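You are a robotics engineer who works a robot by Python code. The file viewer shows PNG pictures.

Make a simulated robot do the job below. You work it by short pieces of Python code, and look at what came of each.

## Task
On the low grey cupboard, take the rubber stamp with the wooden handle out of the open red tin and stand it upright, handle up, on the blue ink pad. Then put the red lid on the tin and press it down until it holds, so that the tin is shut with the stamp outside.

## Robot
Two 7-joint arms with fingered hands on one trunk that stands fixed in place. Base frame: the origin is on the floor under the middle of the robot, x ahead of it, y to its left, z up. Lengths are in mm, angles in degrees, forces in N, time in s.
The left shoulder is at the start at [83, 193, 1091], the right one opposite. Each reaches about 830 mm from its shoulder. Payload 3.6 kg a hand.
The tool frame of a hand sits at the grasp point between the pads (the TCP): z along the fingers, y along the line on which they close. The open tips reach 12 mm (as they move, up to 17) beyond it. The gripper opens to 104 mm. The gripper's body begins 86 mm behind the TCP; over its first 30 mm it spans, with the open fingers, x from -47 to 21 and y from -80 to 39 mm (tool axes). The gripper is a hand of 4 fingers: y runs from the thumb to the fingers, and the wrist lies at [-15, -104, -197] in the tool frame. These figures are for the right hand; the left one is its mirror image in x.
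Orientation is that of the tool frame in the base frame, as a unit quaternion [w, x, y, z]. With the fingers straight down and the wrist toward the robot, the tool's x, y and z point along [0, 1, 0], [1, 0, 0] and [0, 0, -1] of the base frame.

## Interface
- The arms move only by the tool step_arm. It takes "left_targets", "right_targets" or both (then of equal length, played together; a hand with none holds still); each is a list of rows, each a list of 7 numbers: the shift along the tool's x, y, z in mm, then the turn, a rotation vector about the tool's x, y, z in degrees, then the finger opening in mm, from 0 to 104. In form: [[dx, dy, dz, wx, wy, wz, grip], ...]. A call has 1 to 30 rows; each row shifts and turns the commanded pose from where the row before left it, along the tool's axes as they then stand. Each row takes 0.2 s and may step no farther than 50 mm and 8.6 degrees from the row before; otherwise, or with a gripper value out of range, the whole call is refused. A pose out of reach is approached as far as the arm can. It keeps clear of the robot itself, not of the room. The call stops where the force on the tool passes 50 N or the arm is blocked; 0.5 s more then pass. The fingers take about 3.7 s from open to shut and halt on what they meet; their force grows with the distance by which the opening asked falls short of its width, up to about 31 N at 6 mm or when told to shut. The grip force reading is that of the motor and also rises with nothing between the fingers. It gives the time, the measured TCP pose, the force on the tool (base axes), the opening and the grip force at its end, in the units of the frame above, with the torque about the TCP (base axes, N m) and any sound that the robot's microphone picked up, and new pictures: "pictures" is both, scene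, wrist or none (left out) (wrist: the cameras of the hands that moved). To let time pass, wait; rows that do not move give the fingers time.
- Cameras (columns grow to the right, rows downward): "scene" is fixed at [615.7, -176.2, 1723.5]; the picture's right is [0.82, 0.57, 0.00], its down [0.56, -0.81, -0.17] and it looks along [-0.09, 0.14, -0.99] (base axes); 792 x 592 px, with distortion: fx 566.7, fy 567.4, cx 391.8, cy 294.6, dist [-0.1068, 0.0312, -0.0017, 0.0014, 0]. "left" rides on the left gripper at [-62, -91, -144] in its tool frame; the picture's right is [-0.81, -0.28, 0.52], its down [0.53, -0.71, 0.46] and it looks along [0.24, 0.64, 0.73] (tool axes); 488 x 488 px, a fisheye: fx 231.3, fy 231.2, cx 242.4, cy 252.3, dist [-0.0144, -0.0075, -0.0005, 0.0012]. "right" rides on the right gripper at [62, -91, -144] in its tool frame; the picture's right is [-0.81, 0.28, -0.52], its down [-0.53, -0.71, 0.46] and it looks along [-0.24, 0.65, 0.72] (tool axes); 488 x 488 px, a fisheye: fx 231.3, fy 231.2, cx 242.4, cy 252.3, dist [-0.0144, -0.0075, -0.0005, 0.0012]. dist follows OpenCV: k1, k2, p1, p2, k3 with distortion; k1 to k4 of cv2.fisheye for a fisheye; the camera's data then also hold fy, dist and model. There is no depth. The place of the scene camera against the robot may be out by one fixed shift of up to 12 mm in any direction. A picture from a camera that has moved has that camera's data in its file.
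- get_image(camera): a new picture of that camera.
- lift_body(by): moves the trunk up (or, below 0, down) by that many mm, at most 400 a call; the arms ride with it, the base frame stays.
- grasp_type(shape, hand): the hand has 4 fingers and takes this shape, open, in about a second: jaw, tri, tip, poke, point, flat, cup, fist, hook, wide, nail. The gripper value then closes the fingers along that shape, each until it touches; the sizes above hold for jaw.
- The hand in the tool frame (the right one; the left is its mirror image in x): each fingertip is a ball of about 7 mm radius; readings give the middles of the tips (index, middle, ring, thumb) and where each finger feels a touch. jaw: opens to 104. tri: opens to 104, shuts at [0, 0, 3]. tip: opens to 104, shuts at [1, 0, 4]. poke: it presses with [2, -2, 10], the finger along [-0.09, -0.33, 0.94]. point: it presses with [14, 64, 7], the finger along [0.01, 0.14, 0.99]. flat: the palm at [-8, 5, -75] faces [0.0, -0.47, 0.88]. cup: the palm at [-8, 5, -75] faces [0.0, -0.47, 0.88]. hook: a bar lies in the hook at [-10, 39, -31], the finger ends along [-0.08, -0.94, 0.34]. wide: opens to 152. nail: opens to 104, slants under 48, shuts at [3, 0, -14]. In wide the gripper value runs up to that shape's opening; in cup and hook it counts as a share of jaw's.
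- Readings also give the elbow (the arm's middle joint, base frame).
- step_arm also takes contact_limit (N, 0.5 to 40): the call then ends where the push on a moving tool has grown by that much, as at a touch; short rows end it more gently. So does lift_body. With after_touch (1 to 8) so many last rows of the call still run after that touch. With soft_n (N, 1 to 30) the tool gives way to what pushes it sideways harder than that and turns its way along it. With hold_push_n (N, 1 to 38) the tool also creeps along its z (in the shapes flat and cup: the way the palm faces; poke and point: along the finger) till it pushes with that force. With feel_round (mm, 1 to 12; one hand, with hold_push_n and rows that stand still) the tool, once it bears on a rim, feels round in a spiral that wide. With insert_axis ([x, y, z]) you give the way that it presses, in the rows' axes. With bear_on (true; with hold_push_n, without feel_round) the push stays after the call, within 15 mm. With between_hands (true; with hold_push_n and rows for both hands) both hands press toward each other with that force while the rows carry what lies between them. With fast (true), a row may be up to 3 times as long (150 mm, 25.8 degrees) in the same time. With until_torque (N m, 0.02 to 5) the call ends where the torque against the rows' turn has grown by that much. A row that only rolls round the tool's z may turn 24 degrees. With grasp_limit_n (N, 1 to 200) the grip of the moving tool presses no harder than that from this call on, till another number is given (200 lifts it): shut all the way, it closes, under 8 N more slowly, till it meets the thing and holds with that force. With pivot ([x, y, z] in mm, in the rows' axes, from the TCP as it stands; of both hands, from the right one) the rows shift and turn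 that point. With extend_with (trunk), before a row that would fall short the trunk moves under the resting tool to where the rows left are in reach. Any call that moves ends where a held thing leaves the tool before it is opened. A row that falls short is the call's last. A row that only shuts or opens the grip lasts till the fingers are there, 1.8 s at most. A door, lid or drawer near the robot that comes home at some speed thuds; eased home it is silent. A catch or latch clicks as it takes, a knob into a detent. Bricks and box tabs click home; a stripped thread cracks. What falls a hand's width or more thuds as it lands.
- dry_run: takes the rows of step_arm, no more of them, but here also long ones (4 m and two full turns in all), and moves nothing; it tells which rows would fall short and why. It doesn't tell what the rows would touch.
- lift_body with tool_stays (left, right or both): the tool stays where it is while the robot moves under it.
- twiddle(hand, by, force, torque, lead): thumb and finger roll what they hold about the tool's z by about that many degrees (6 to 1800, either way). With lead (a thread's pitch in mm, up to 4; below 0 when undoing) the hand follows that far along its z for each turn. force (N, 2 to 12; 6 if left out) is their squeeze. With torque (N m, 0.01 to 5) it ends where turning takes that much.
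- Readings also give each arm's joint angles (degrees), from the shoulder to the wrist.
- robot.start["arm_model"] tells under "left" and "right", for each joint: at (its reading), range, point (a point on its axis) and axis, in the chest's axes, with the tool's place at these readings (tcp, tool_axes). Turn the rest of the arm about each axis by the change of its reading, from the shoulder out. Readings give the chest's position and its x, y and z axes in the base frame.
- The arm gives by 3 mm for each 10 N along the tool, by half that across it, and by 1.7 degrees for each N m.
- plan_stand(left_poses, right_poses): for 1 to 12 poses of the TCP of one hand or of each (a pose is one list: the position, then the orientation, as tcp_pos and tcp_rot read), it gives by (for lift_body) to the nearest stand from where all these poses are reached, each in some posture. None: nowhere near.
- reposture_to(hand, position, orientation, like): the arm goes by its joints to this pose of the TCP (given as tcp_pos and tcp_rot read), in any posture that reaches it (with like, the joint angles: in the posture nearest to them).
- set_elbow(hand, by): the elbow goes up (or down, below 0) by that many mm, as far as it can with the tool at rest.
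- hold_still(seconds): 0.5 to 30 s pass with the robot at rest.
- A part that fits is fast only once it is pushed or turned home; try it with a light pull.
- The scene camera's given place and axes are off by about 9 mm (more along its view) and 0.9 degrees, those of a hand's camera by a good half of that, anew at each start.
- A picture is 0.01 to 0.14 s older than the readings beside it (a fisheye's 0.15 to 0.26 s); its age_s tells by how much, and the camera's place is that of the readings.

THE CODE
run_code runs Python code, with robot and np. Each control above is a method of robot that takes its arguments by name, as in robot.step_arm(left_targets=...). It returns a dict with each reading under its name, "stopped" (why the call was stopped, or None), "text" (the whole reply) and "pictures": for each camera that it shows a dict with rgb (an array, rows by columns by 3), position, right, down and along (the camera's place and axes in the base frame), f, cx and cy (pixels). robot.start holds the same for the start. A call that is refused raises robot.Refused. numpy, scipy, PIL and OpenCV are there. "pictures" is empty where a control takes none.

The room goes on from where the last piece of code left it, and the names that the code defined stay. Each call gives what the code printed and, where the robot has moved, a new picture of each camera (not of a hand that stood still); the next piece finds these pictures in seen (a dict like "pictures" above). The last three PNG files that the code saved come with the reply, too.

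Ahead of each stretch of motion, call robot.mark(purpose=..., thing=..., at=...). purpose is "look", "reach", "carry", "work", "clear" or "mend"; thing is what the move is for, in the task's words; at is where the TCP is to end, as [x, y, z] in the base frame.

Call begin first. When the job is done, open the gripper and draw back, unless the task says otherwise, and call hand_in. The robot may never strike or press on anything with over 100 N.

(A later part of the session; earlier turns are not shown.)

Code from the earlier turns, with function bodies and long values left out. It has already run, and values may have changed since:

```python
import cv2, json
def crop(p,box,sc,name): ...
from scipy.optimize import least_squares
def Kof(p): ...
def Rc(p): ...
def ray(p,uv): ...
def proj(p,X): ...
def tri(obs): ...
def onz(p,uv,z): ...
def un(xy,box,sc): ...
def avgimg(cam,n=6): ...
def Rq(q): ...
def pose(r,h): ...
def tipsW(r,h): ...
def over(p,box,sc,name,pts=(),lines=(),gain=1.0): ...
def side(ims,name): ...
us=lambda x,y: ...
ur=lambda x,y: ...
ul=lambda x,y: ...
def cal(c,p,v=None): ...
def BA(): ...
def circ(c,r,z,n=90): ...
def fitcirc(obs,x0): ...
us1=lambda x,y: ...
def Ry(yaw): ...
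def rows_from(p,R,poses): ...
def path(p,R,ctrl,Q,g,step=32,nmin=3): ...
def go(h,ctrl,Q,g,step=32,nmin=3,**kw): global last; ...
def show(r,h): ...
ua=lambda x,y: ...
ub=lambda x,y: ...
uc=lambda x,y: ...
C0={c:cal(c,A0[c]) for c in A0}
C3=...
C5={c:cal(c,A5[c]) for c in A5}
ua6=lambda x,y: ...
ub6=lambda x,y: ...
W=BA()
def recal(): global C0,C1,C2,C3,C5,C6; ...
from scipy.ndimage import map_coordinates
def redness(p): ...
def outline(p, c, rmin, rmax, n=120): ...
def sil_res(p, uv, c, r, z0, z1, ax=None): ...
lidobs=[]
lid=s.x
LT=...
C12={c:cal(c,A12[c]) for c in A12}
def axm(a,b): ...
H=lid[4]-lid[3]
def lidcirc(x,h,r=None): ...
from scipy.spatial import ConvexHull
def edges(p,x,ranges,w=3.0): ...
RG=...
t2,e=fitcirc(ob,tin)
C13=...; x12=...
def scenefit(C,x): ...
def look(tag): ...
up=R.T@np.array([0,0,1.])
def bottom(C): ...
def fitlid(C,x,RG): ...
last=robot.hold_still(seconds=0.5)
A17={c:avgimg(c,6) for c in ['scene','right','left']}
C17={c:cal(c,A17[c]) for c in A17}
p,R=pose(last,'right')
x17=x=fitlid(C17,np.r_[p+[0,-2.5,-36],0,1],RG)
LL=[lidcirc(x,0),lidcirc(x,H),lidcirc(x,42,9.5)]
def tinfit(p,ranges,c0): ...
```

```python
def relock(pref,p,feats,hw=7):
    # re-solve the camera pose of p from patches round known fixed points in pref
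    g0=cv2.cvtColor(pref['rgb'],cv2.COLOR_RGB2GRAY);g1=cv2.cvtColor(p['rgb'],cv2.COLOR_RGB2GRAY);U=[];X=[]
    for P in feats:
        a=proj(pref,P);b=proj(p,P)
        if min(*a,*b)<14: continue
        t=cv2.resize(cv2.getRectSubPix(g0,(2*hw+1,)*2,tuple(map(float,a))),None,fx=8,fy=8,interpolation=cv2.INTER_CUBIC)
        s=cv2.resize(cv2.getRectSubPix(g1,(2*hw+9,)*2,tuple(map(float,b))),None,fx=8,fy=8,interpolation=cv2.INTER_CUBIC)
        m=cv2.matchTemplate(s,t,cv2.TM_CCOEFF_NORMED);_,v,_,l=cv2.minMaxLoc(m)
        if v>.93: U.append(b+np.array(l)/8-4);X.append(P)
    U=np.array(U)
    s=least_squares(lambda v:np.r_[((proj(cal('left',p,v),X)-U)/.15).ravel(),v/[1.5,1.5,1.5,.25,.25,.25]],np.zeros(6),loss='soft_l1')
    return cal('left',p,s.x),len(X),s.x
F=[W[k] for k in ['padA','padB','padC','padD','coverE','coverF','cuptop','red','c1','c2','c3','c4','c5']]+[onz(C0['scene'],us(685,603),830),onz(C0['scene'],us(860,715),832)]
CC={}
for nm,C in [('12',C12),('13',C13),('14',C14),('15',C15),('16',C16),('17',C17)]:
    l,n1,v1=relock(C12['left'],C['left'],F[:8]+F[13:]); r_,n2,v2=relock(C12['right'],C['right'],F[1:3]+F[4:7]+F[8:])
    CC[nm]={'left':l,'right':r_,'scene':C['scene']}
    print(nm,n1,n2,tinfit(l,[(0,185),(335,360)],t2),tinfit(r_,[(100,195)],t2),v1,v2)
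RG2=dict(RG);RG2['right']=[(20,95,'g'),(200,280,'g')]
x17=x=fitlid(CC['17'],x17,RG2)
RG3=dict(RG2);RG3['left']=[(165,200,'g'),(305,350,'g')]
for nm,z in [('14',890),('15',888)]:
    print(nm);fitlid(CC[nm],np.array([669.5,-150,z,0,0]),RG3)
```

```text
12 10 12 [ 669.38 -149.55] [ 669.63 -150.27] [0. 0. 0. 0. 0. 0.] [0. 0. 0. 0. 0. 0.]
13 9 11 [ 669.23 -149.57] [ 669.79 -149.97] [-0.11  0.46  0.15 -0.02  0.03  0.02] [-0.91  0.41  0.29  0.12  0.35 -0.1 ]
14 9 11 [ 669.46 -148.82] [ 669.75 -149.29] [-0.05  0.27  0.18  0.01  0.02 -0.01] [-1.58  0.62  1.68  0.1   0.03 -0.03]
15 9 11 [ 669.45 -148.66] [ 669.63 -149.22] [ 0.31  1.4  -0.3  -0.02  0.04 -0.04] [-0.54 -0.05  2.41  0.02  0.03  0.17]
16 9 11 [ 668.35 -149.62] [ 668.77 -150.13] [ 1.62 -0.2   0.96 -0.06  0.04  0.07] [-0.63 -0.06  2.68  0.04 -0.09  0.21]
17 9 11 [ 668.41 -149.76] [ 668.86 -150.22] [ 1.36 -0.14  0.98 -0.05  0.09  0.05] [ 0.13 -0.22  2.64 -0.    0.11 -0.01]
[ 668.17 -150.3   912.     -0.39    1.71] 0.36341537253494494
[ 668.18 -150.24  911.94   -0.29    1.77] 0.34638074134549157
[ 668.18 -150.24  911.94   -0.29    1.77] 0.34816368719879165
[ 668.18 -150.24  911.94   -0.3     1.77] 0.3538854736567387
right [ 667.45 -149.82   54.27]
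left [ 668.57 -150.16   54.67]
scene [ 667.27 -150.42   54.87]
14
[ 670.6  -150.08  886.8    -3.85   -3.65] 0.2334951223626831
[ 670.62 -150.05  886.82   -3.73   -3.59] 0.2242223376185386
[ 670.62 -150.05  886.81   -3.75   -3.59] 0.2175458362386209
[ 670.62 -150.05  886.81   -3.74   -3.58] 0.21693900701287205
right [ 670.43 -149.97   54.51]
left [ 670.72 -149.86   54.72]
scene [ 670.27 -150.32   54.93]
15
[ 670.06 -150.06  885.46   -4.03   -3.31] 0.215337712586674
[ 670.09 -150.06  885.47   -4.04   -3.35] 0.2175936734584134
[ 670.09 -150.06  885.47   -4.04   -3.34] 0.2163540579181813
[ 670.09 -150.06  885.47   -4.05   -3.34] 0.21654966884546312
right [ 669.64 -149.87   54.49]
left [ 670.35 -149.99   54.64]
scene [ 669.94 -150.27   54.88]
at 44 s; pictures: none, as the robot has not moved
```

```python
def sil2(p,uv,x,prof):
    ax=axm(x[3],x[4]); d=np.atleast_2d(ray(p,uv))@ax; o=(p['position']-np.array(x[:3]))@ax
    zs,rs=prof; X=o[None,None,:2]+d[:,None,:2]*((zs[None,:]-o[2])/d[:,None,2])[...,None]
    return (np.linalg.norm(X,axis=2)-rs[None,:]).min(1)
def mkprof(r,h,a,b):
    t=np.linspace(0,np.pi/2,25); return np.r_[np.linspace(0,h,20),h+b*np.sin(t)],np.r_[np.full(20,r),r-a+a*np.cos(t)]
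lo=[(nm,p,uv) for nm,p,uv in lidobs if nm!='l3']
for nm,p,rr in [('l3',C3['left'],(10,38)),('l5',C5['left'],(8,32))]:
    o=outline(p,proj(p,[617.4,-319,830]),*rr); o=o[(o[:,2]<235)|(o[:,2]>290)]; lo.append((nm,p,o[:,:2]))
n=len(lo)
def f(v):
    pr=mkprof(*v[:4]); off=v[7:].reshape(-1,2)
    return np.r_[np.concatenate([sil2(p,uv,[*(v[4:6]+off[i]),v[6],0,0],pr) for i,(_,p,uv) in enumerate(lo)]),off.ravel()*.7]
s=least_squares(f,np.r_[54.6,13,8,6,617.4,-319,822.5,np.zeros(2*n)],loss='soft_l1',f_scale=.3);print(s.x[:7],np.median(abs(s.fun)));prof=mkprof(*s.x[:4])
def fit2(C,x,RG):
    E={c:edges(C[c],x,RG[c],3.) for c in RG}; E={c:e[np.isfinite(e).all(1)] for c,e in E.items()}
    def f(v):
        off=v[5:].reshape(-1,2)
        return np.r_[np.concatenate([sil2(C[c],E[c],[*(v[:2]+off[i]),*v[2:5]],prof) for i,c in enumerate(E)]),off.ravel()*1.]
    s=least_squares(f,np.r_[x,np.zeros(6)],loss='soft_l1',f_scale=.3); return s.x[:5],round(np.median(abs(s.fun)),2)
RG3['left']=[(165,205,'g'),(300,350,'g')]
print('12',fit2(CC['12'],x12,RG),fit2(CC['12'],x12,{**RG3,'right':[(20,75,'g'),(215,280,'g')]}))
print('17',fit2(CC['17'],x17,RG2),fit2(CC['17'],x17,RG3))
for nm,z,c in [('13',904,669.6),('14',890,669.6),('15',888,669.6),('16',895,668.4)]: print(nm,fit2(CC[nm],np.array([c,-149.7,z,0,0]),RG3))
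```

```text
[  54.9    13.35   42.57   15.39  617.59 -319.3   822.04] 0.17091051556020176
12 (array([ 673.38, -152.25,  915.1 ,   -0.12,   -3.25]), np.float64(0.1)) (array([ 673.51, -152.31,  915.14,    0.32,   -2.79]), np.float64(0.09))
17 (array([ 668.05, -150.25,  911.4 ,    0.  ,    2.44]), np.float64(0.15)) (array([ 667.98, -150.3 ,  911.7 ,    1.83,    4.15]), np.float64(0.12))
13 (array([ 670.42, -150.24,  904.51,    1.25,    1.26]), np.float64(0.09))
14 (array([ 670.42, -149.83,  887.74,   -0.5 ,    0.14]), np.float64(0.12))
15 (array([ 669.71, -149.89,  886.29,   -0.27,    0.78]), np.float64(0.12))
16 (array([ 668.17, -150.79,  893.19,   -0.07,    1.95]), np.float64(0.11))
at 44 s; pictures: none, as the robot has not moved
```

```python
robot.mark(purpose='carry',thing='red lid onto the tin',at=[667.2,-147.8,926])
p,R=pose(last,'right'); xl=np.array([668.05,-150.25,911.4]); D=axm(0,-2.2)
p2=np.array([668.7,-150.2,904.5])+D@(p-xl); R2=D@R; print(p2)
PP=path(p,R,[p2],R2,0,step=5,nmin=3)+[(p2-[0,0,d],R2,0) for d in np.cumsum([1.5,1.5]+[2]*12)]
last=robot.step_arm(right_targets=rows_from(p,R,PP),contact_limit=5); show(last,'right')
def look2(tag,x0):
    A={c:avgimg(c,5) for c in ['scene','right','left']};C={c:cal(c,A[c]) for c in A}; globals()['S'+tag]=last
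    C['left']=relock(C12['left'],C['left'],F[:8]+F[13:])[0]; C['right']=relock(C12['right'],C['right'],F[1:3]+F[4:7]+F[8:])[0]; CC[tag]=C
    x,e=fit2(C,np.array(x0,float),RG3); print('lid',x,e,'tin',tinfit(C['left'],[(0,185),(335,360)],t2),tinfit(C['right'],[(100,195)],t2),'bottom',bottom(C),'ref',bottom(CC['17']))
    LL=[lidcirc(x,0),circ(t2,52.9,824.5)]
    over(C['right'],(115,215,305,385),5,'a.png',lines=LL,gain=1.4)
    side([over(C['left'],(290,100,385,205),8,None,lines=LL,gain=1.4),over(C['left'],(290,100,385,205),8,None,gain=1.4)],'b.png')
look2('18',[668.7,-150,last['right_tcp_pos'][2]-38,0,0])
```

```text
[ 667.01 -147.75  942.06]
stopped: stopped in row 15 (right hand): the force on the tool changed by as much as was asked; the commanded pose now lies on the row's line, as far along as the tool got
clock: 48.0
right_tcp_pos: [669.8, -148.0, 924.4]
right_tcp_rot: [-0.014, 0.708, 0.706, -0.009]
right_wrist_force: [-0.5, 0.5, 0.3]
right_moment: [-0.01, -0.01, 0.02]
right_finger_gap: 14.5
right_grasp_force: 13.9
right_shape: tri
right_fingertips: [[8.3, 11.7, 3.3], [-10.5, 13.9, 2.9], [-24.6, -4.7, -65.2], [0.6, -13.4, 1.1]]
right_touch: [[4.5, 9.9, 3.0], [-8.8, 11.3, 3.4], -, [-0.9, -8.5, 0.7]]
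right_joint angles: [-41.1, 145.7, 71.3, 82.3, -103.9, 59.1, -125.2]
right_elbow: [349.3, -345.4, 1157.4]
right joints allow a turn about the tool's z of: [10.0, -30.0]
chest position: [66.3, 0.3, 1102.5]
stopped in row 15 (right hand): the force on the tool changed by as much as was asked; the commanded pose now lies on the row's line, as far along as the tool got
lid [ 670.3  -150.51  886.56    0.56    0.78] 0.12 tin [ 669.5  -149.47] [ 669.56 -149.84] bottom [824.48] ref [824.23]
at 48 s; pictures: scene, right, a.png, b.png
```

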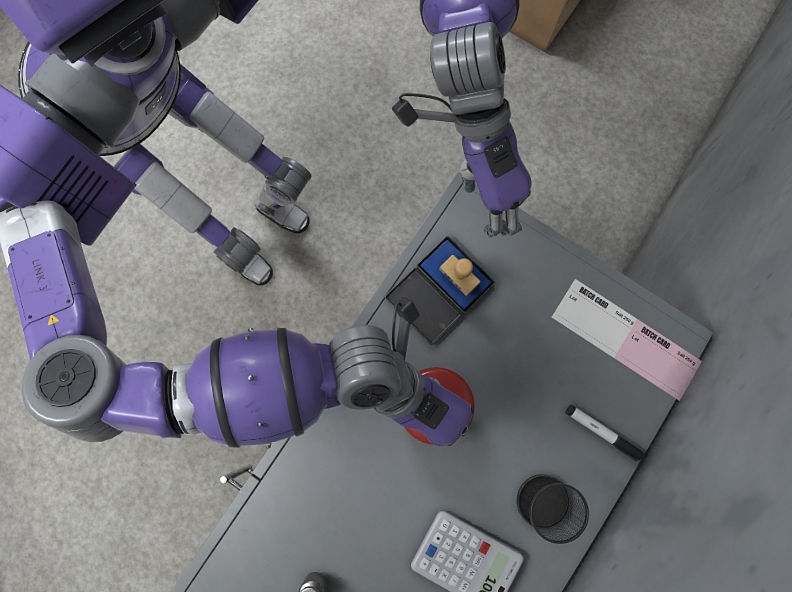

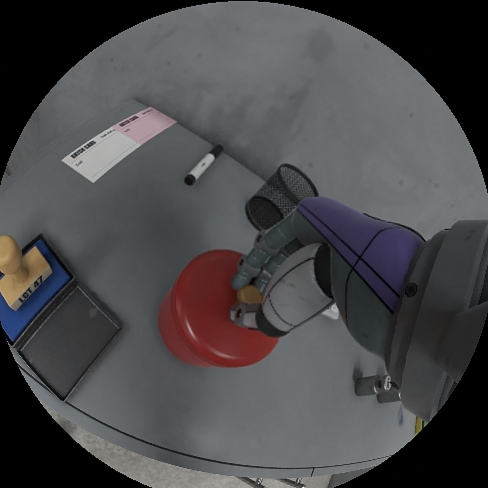

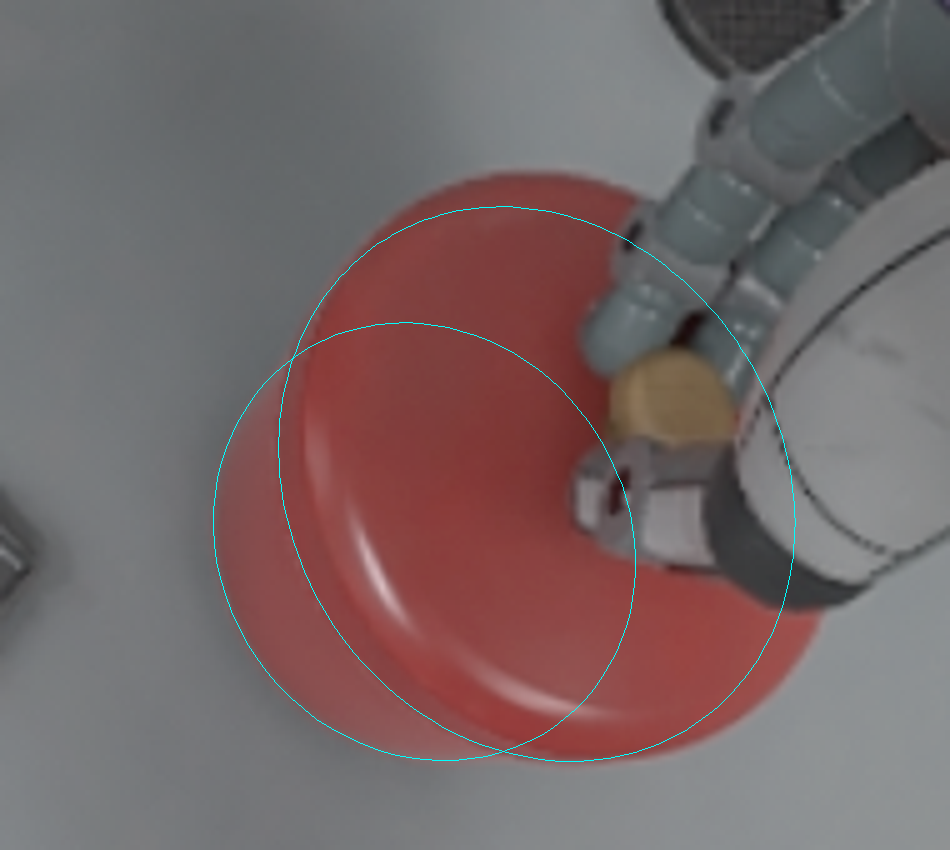

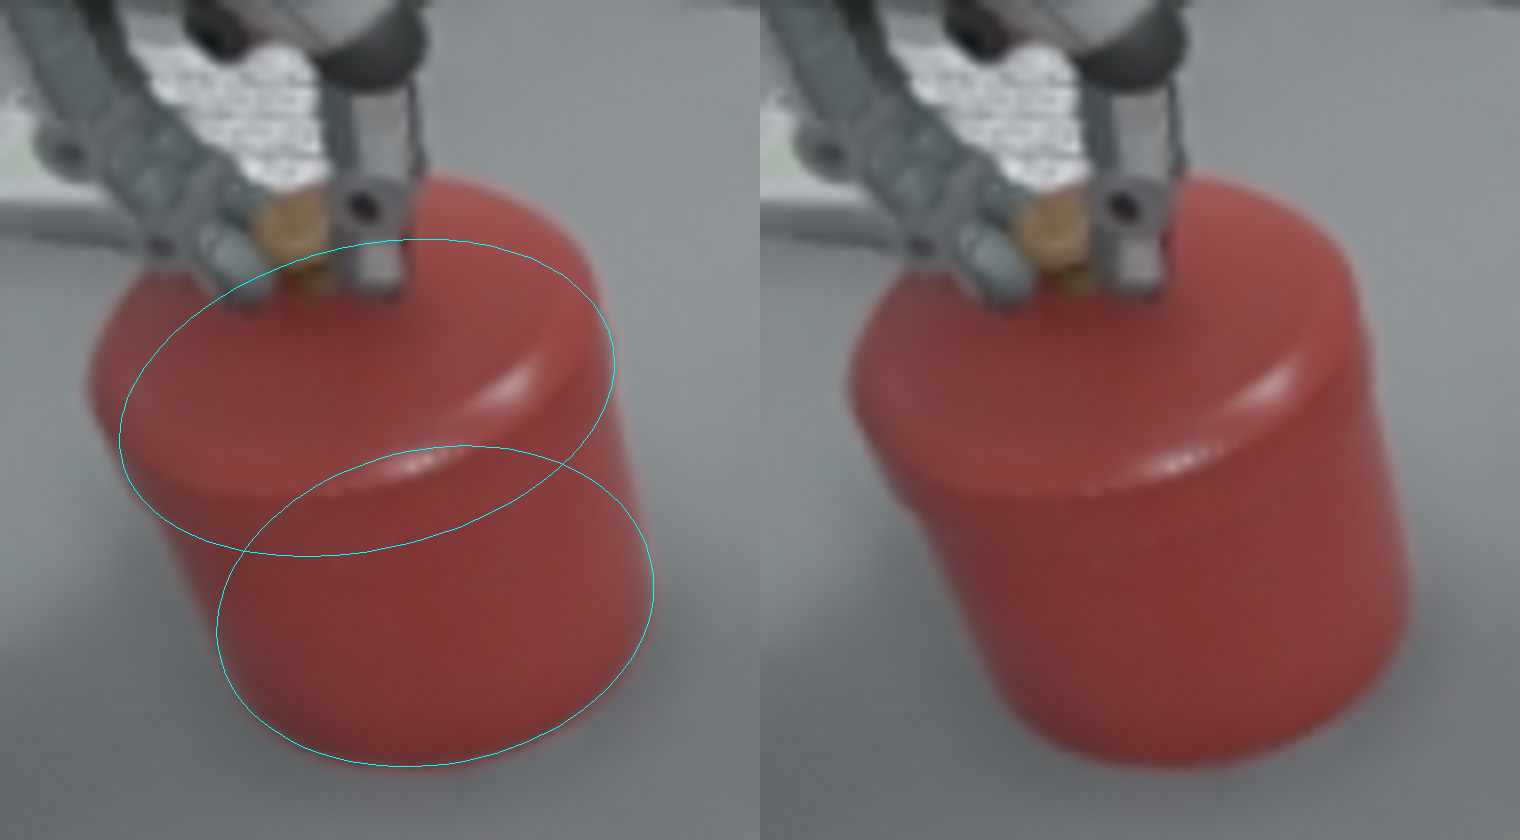

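```python
robot.mark(purpose='work',thing='red lid, press it down until it holds',at=[669.8,-148,920])
p,R=pose(last,'right'); dn=R.T@np.array([-0.08,-0.02,-1.])
last=robot.step_arm(right_targets=[[*map(float,dn*d),0,0,0,0] for d in [3,3,3,2,2,2,2,1,1]]+[[0,0,0,0,0,0,0]]*4,contact_limit=40); show(last,'right')
look2('19',[669.6,-150,886,0,0])
```

```text
stopped: None
clock: 50.8
right_tcp_pos: [668.7, -148.4, 924.3]
right_tcp_rot: [-0.01, 0.709, 0.706, -0.004]
right_wrist_force: [-1.8, -1.4, 29.1]
right_mean force: [-1.2, -1.7, 28.32]
right_moment: [0.01, 0.17, -0.02]
right_finger_gap: 15.9
right_grasp_force: 14.0
right_shape: tri
right_fingertips: [[8.3, 11.7, 3.3], [-10.5, 13.9, 2.9], [-24.6, -4.7, -65.2], [0.6, -13.4, 1.1]]
right_touch: [[5.0, 12.4, 7.1], [-9.5, 11.0, 3.9], -, [1.4, -13.6, 8.5]]
right_joint angles: [-41.1, 145.5, 70.7, 82.8, -104.6, 58.0, -124.3]
right_elbow: [347.1, -346.9, 1154.1]
right joints allow a turn about the tool's z of: [10.0, -30.0]
chest position: [63.9, 0.9, 1102.7]
heard: snap
lid [ 669.82 -150.3   886.22    0.22    0.54] 0.09 tin [ 669.36 -149.31] [ 669.57 -149.73] bottom [824.26] ref [824.23]
at 51 s; pictures: scene, a.png, b.png
```

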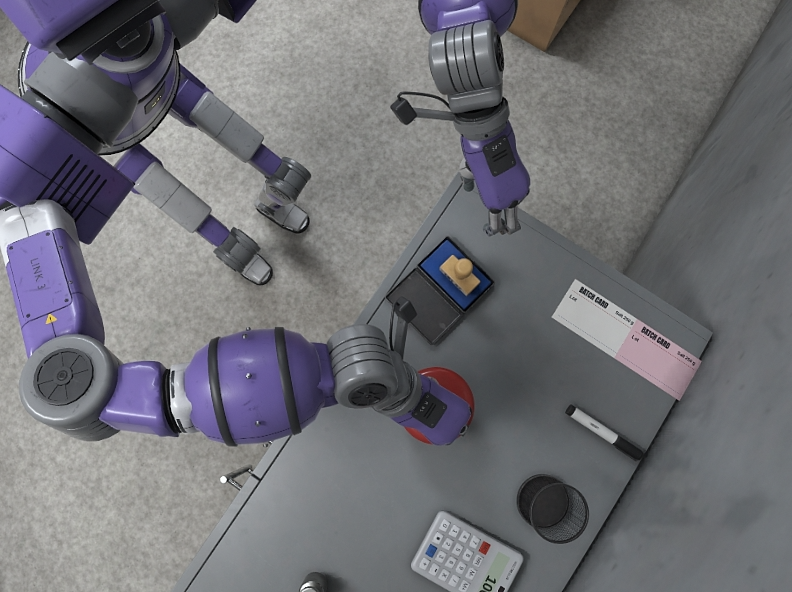

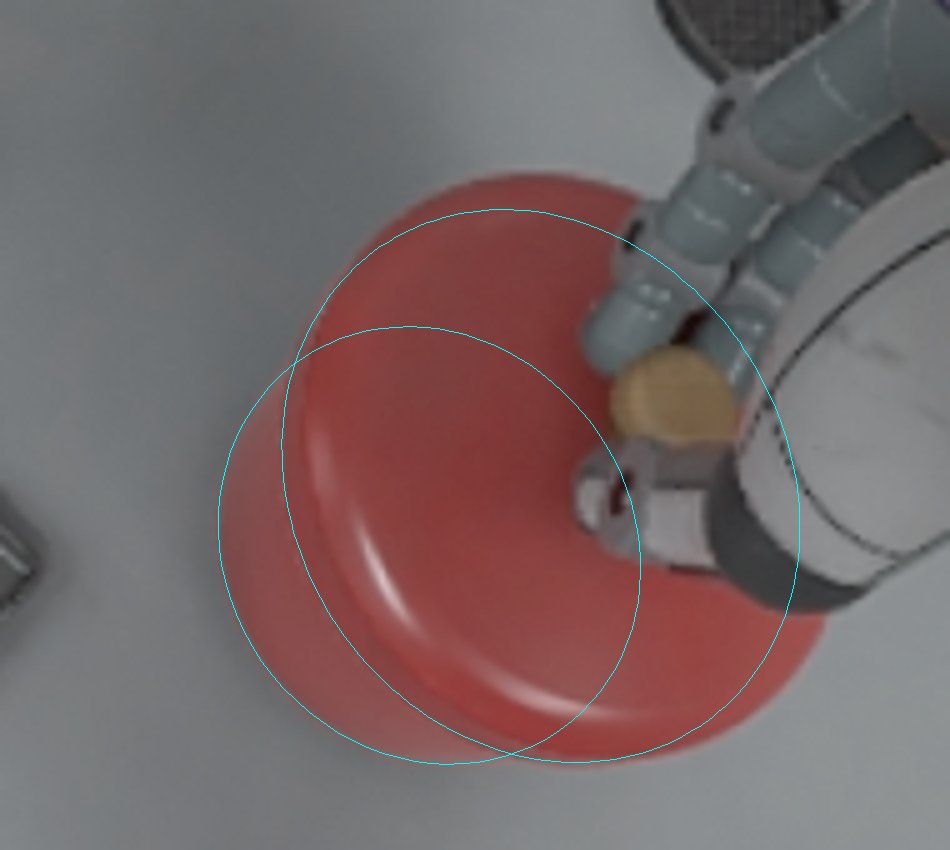

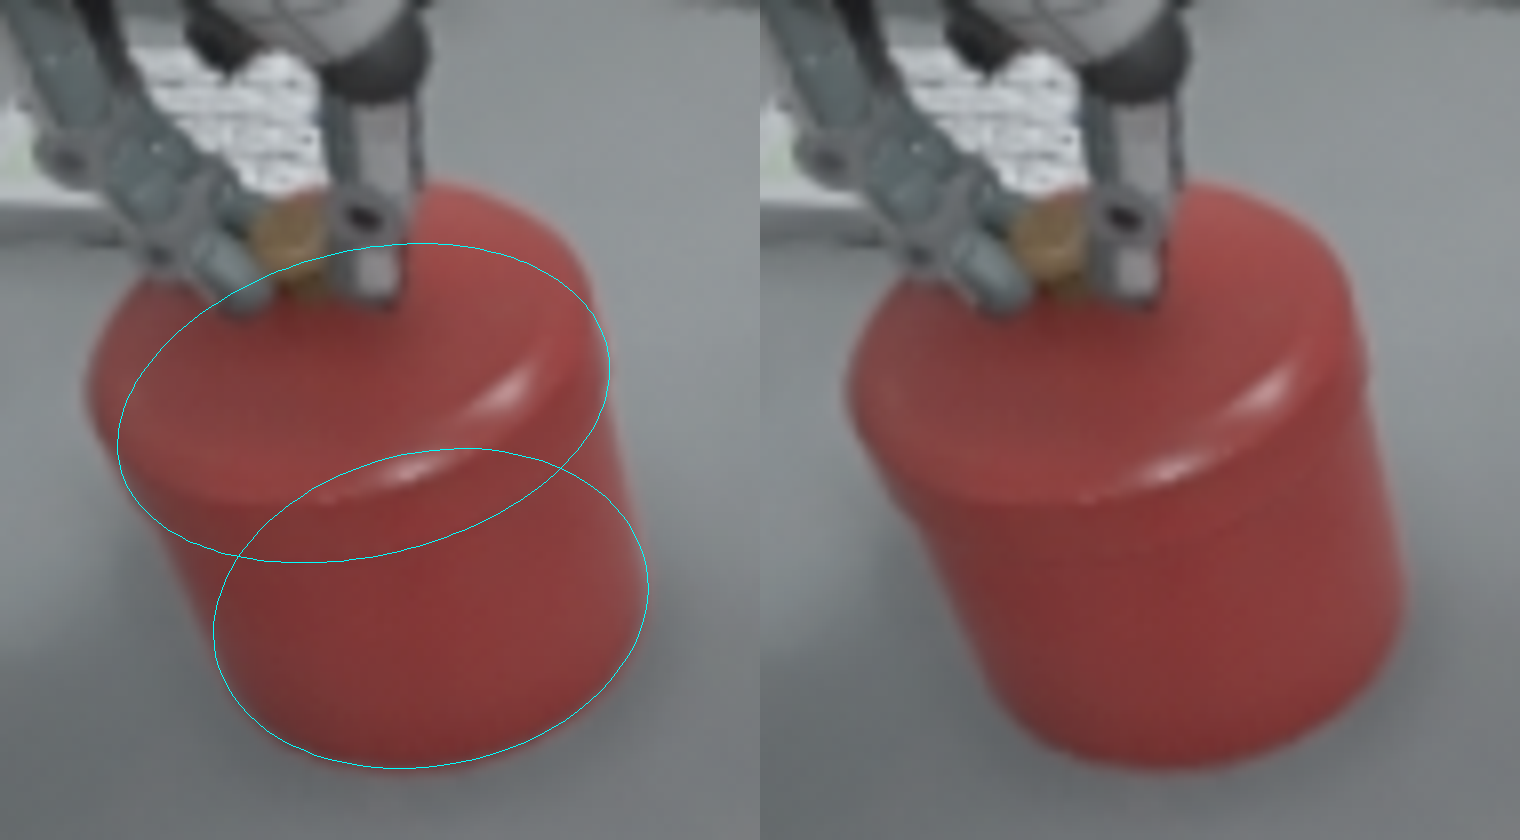

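```python
robot.mark(purpose='work',thing='red lid, check with a light pull that it holds',at=[669.8,-148,929])
last=robot.step_arm(right_targets=[[*map(float,-dn*d),0,0,0,0] for d in [3,4,4,3,2,1.5]]); show(last,'right')
if 'pop' not in last['text']:
    p,R=pose(last,'right'); up=R.T@np.array([0,0,1.])
    last=robot.step_arm(right_targets=[[*map(float,up*1.0),0,0,0,0]]*6+[[0,0,0,0,0,0,0]]*3); show(last,'right')
look2('20',[669.6,-150,last['right_tcp_pos'][2]-38,0,0])
```

```text
stopped: None
clock: 52.1
right_tcp_pos: [668.7, -148.5, 924.7]
right_tcp_rot: [-0.012, 0.709, 0.705, -0.009]
right_wrist_force: [-0.3, -0.5, 1.6]
right_moment: [0.05, -0.04, -0.01]
right_finger_gap: 15.7
right_grasp_force: 14.1
right_shape: tri
right_fingertips: [[9.2, 12.0, 3.0], [-10.5, 13.9, 2.9], [-24.6, -4.7, -65.2], [0.6, -13.4, 1.1]]
right_touch: [[5.2, 11.0, 6.0], [-9.2, 12.3, 2.2], -, [-1.1, -8.5, -0.1]]
right_joint angles: [-40.5, 145.7, 70.3, 82.7, -103.7, 58.5, -124.6]
right_elbow: [349.2, -346.5, 1154.9]
right joints allow a turn about the tool's z of: [10.0, -30.0]
chest position: [65.7, 0.3, 1102.4]
stopped: None
clock: 54.0
right_tcp_pos: [669.1, -148.4, 928.8]
right_tcp_rot: [-0.013, 0.709, 0.705, -0.01]
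right_wrist_force: [-0.1, 0.5, -0.5]
right_mean force: [-0.25, 0.41, -0.57]
right_moment: [0.0, -0.02, 0.02]
right_finger_gap: 15.6
right_grasp_force: 13.1
right_shape: tri
right_fingertips: [[9.2, 12.0, 3.0], [-10.8, 14.6, 3.0], [-24.6, -4.7, -65.2], [-0.3, -13.0, 1.7]]
right_touch: [[4.4, 11.5, 4.0], [-9.4, 12.4, 1.4], -, [-1.0, -8.3, 0.5]]
right_joint angles: [-39.9, 145.8, 70.3, 82.4, -102.9, 58.8, -125.2]
right_elbow: [351.9, -345.6, 1162.8]
right joints allow a turn about the tool's z of: [10.0, -30.0]
chest position: [66.0, 0.2, 1102.4]
heard: pop
lid [ 670.   -150.97  891.51    0.27    1.33] 0.1 tin [ 669.51 -149.4 ] [ 669.84 -149.95] bottom [824.35] ref [824.23]
at 54 s; pictures: scene, right, a.png, b.png
```

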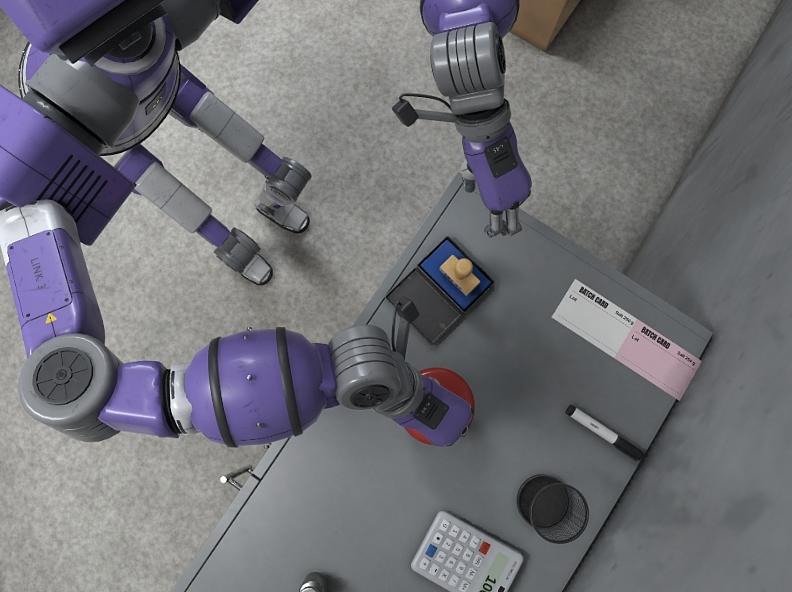

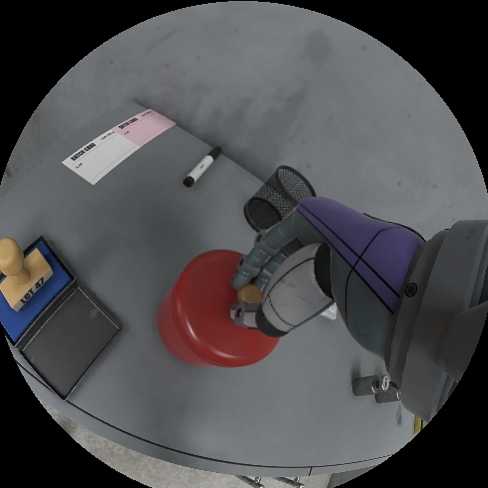

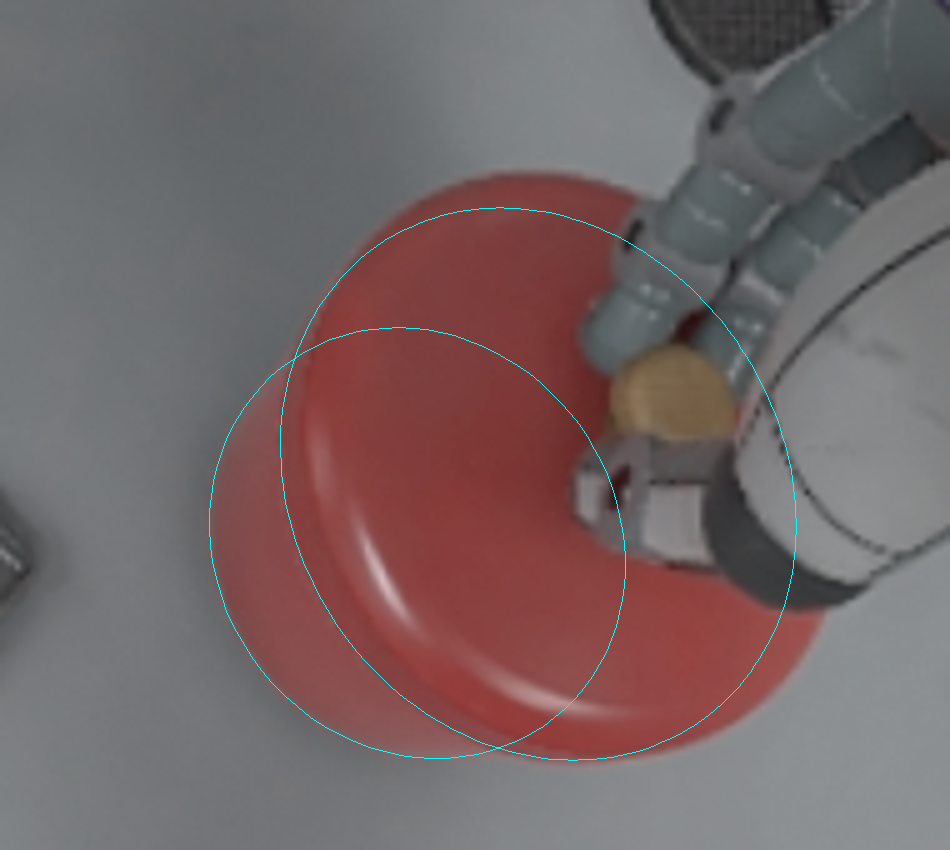

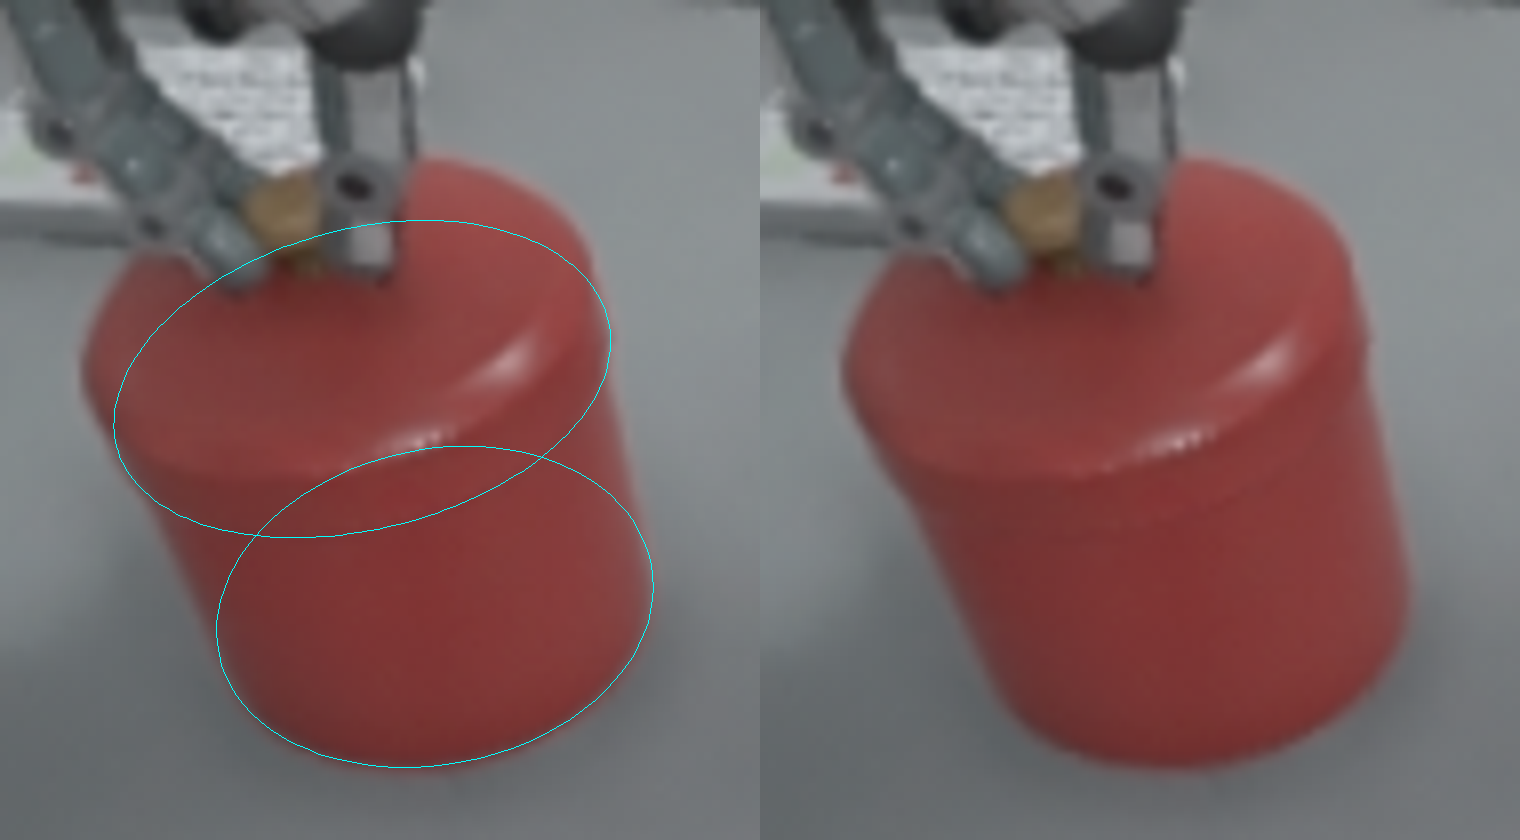

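```python
robot.mark(purpose='mend',thing='red lid, lift it clear to press it home again',at=[669.1,-148.2,949])
p,R=pose(last,'right'); up=R.T@np.array([0,0,1.])
last=robot.step_arm(right_targets=[[*map(float,up*d),0,0,0,0] for d in [4,7,7,3,0,0]]); show(last,'right')
look2('21',[669.6,-150.5,last['right_tcp_pos'][2]-37.5,0,1])
x21=fit2(CC['21'],np.array([669.6,-150.5,last['right_tcp_pos'][2]-37.5,0,1]),RG2)[0]; x21=fit2(CC['21'],x21,RG2)[0];print(x21)
```

```text
stopped: None
clock: 55.3
right_tcp_pos: [668.8, -147.8, 949.9]
right_tcp_rot: [-0.013, 0.709, 0.705, -0.01]
right_wrist_force: [0.0, 0.2, -0.1]
right_mean force: [0.44, 0.41, -0.52]
right_moment: [0.0, -0.01, 0.01]
right_finger_gap: 15.7
right_grasp_force: 13.6
right_shape: tri
right_fingertips: [[9.2, 12.0, 3.0], [-10.8, 14.6, 3.0], [-24.6, -4.7, -65.2], [-0.3, -13.0, 1.7]]
right_touch: [[5.3, 11.0, 3.7], [-9.1, 12.1, 1.9], -, [-1.2, -7.4, 0.4]]
right_joint angles: [-38.7, 145.8, 72.1, 81.7, -101.4, 61.3, -127.0]
right_elbow: [346.9, -344.6, 1164.9]
right joints allow a turn about the tool's z of: [10.0, -30.0]
chest position: [66.0, 0.2, 1102.1]
lid [ 670.   -150.86  912.91    0.9     2.42] 0.09 tin [ 669.56 -149.49] [ 669.97 -150.07] bottom [824.53] ref [824.23]
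[ 670.15 -150.87  912.63   -0.68    0.86]
at 55 s; pictures: scene, right, a.png, b.png
```

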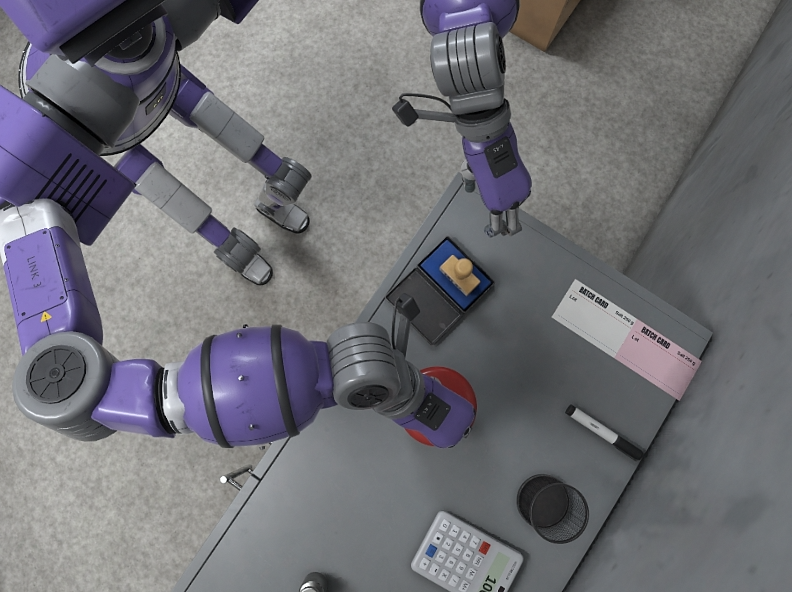

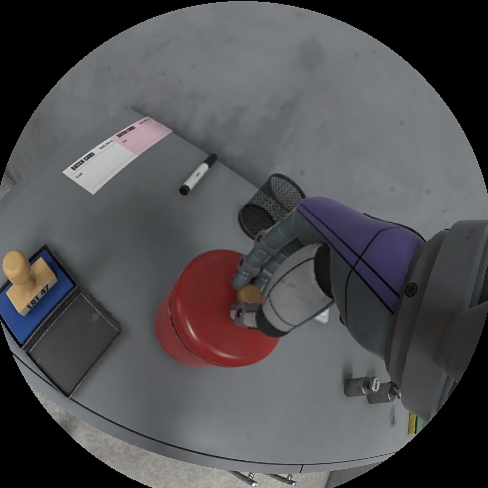

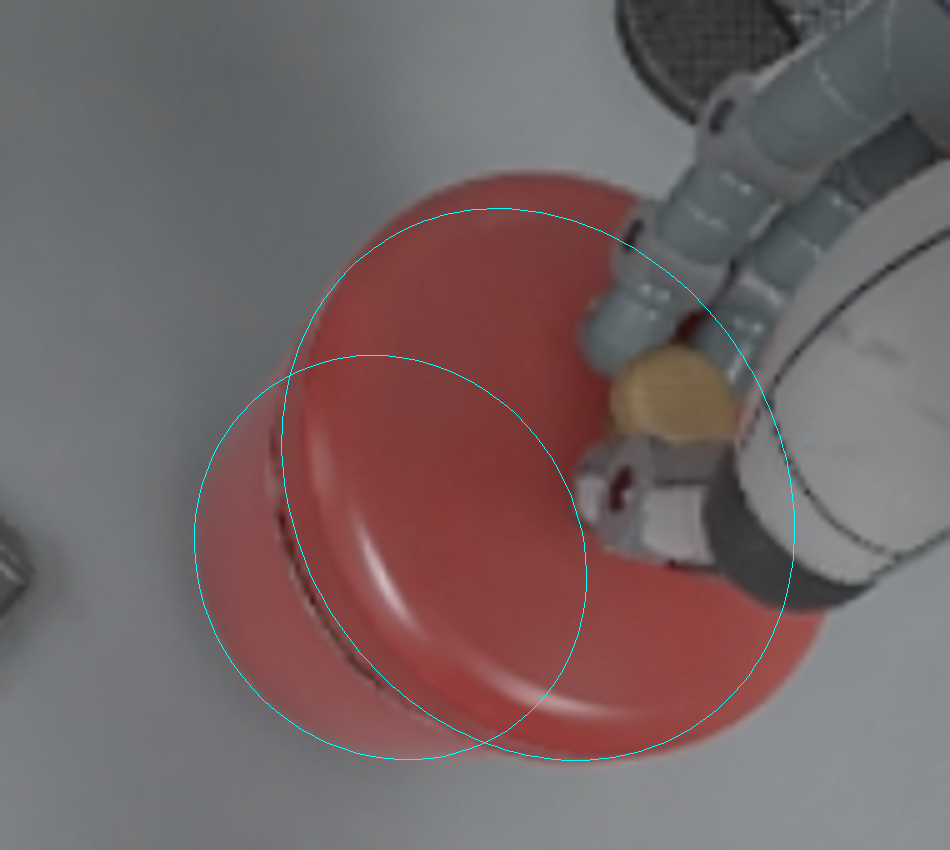

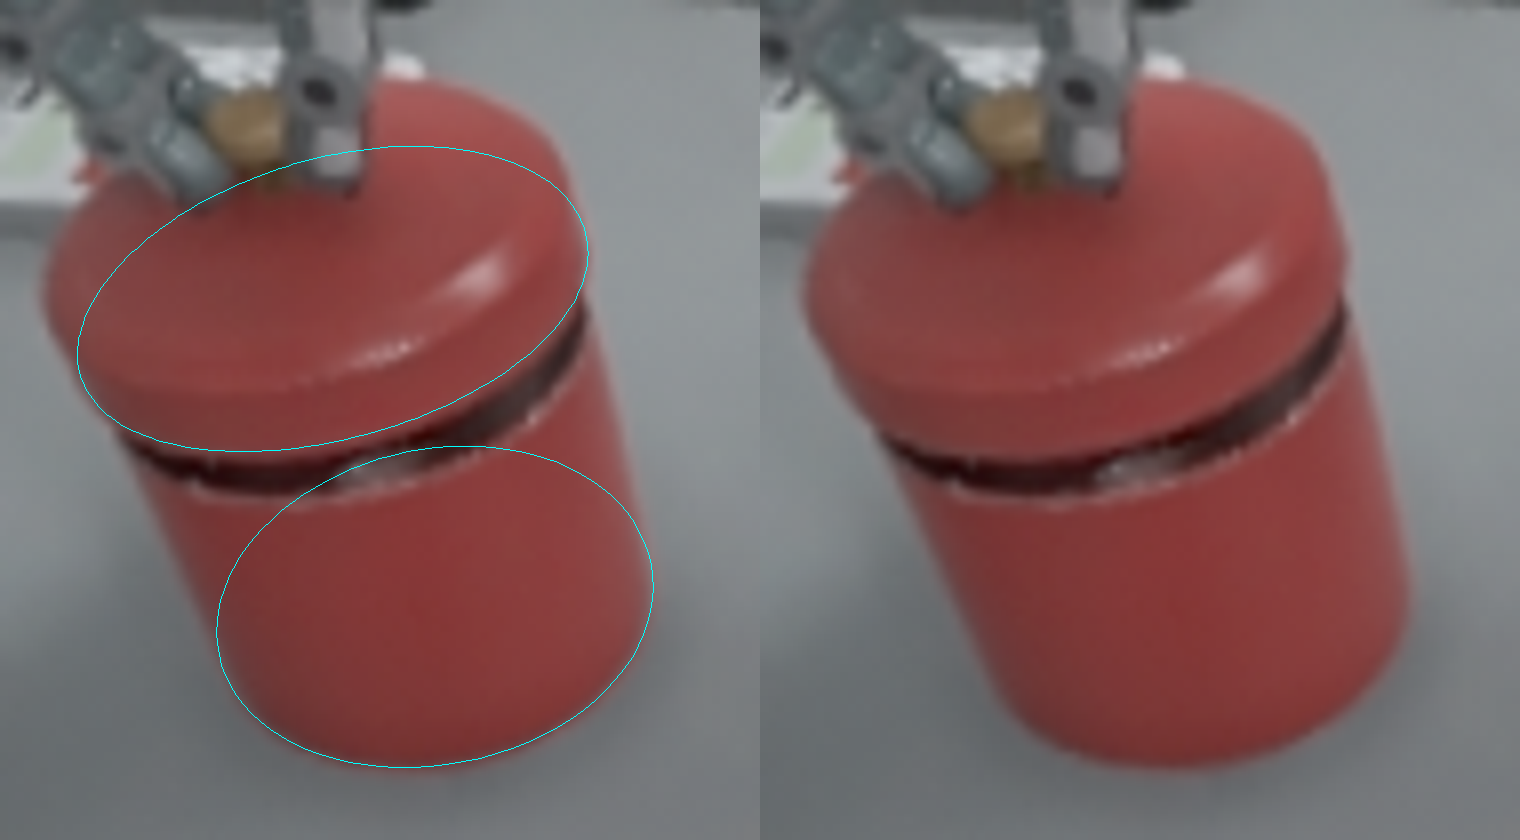

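```python
robot.mark(purpose='work',thing='red lid, set it on and press it down until it holds',at=[668.5,-147.5,923])
p,R=pose(last,'right')
rows=[[*map(float,R.T@np.array([-.25,.25,-3.])),0,0,0,0]]*3+[[*map(float,R.T@np.array([0,0,-d])),0,0,0,0] for d in [2,2,2,3,3,3,2,2,2,2,2]]
last=robot.step_arm(right_targets=rows,contact_limit=5); show(last,'right')
if last['right_tcp_pos'][2]<927.5:
    p,R=pose(last,'right'); dn=R.T@np.array([-0.08,-0.02,-1.])
    last=robot.step_arm(right_targets=[[*map(float,dn*d),0,0,0,0] for d in [3,4,4,4,3,3,2,2,1]]+[[0,0,0,0,0,0,0]]*4); show(last,'right')
look2('22',[669.6,-150,886,0,0])
```

```text
stopped: stopped in row 13 (right hand): the force on the tool changed by as much as was asked; the commanded pose now lies on the row's line, as far along as the tool got
clock: 58.5
right_tcp_pos: [669.1, -147.0, 924.3]
right_tcp_rot: [-0.012, 0.709, 0.705, -0.009]
right_wrist_force: [-0.4, 0.1, 0.5]
right_moment: [-0.01, -0.01, 0.0]
right_finger_gap: 15.8
right_grasp_force: 14.5
right_shape: tri
right_fingertips: [[8.3, 11.0, 2.9], [-10.8, 14.6, 3.0], [-24.6, -4.7, -65.2], [0.0, -13.5, 2.1]]
right_touch: [[5.6, 11.2, 5.3], [-9.7, 11.8, 1.8], -, [-1.4, -8.1, 0.4]]
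right_joint angles: [-40.3, 145.9, 70.0, 82.6, -103.4, 58.3, -124.6]
right_elbow: [350.4, -345.8, 1157.0]
right joints allow a turn about the tool's z of: [10.0, -30.0]
chest position: [65.9, 0.2, 1102.1]
heard: snap
stopped in row 13 (right hand): the force on the tool changed by as much as was asked; the commanded pose now lies on the row's line, as far along as the tool got
stopped: None
clock: 61.1
right_tcp_pos: [668.1, -146.8, 922.7]
right_tcp_rot: [-0.01, 0.709, 0.705, 0.001]
right_wrist_force: [-1.5, -5.4, 38.3]
right_mean force: [-1.46, -4.68, 39.73]
right_moment: [0.04, 0.22, -0.01]
right_finger_gap: 17.0
right_grasp_force: 14.7
right_shape: tri
right_fingertips: [[9.0, 12.0, 3.4], [-9.1, 13.5, 3.2], [-24.6, -4.7, -65.2], [0.0, -13.5, 2.1]]
right_touch: [[4.7, 12.1, 8.5], [-9.4, 11.8, 4.2], -, [3.4, -12.7, 8.0]]
right_joint angles: [-40.3, 145.7, 69.2, 83.0, -104.3, 56.9, -123.4]
right_elbow: [345.7, -350.6, 1156.9]
right joints allow a turn about the tool's z of: [10.0, -30.0]
chest position: [63.0, 1.2, 1102.3]
lid [ 669.77 -149.65  886.2    -0.16    0.39] 0.11 tin [ 669.41 -148.47] [ 669.44 -149.04] bottom [823.36] ref [824.23]
at 61 s; pictures: scene, right, left, a.png, b.png
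```

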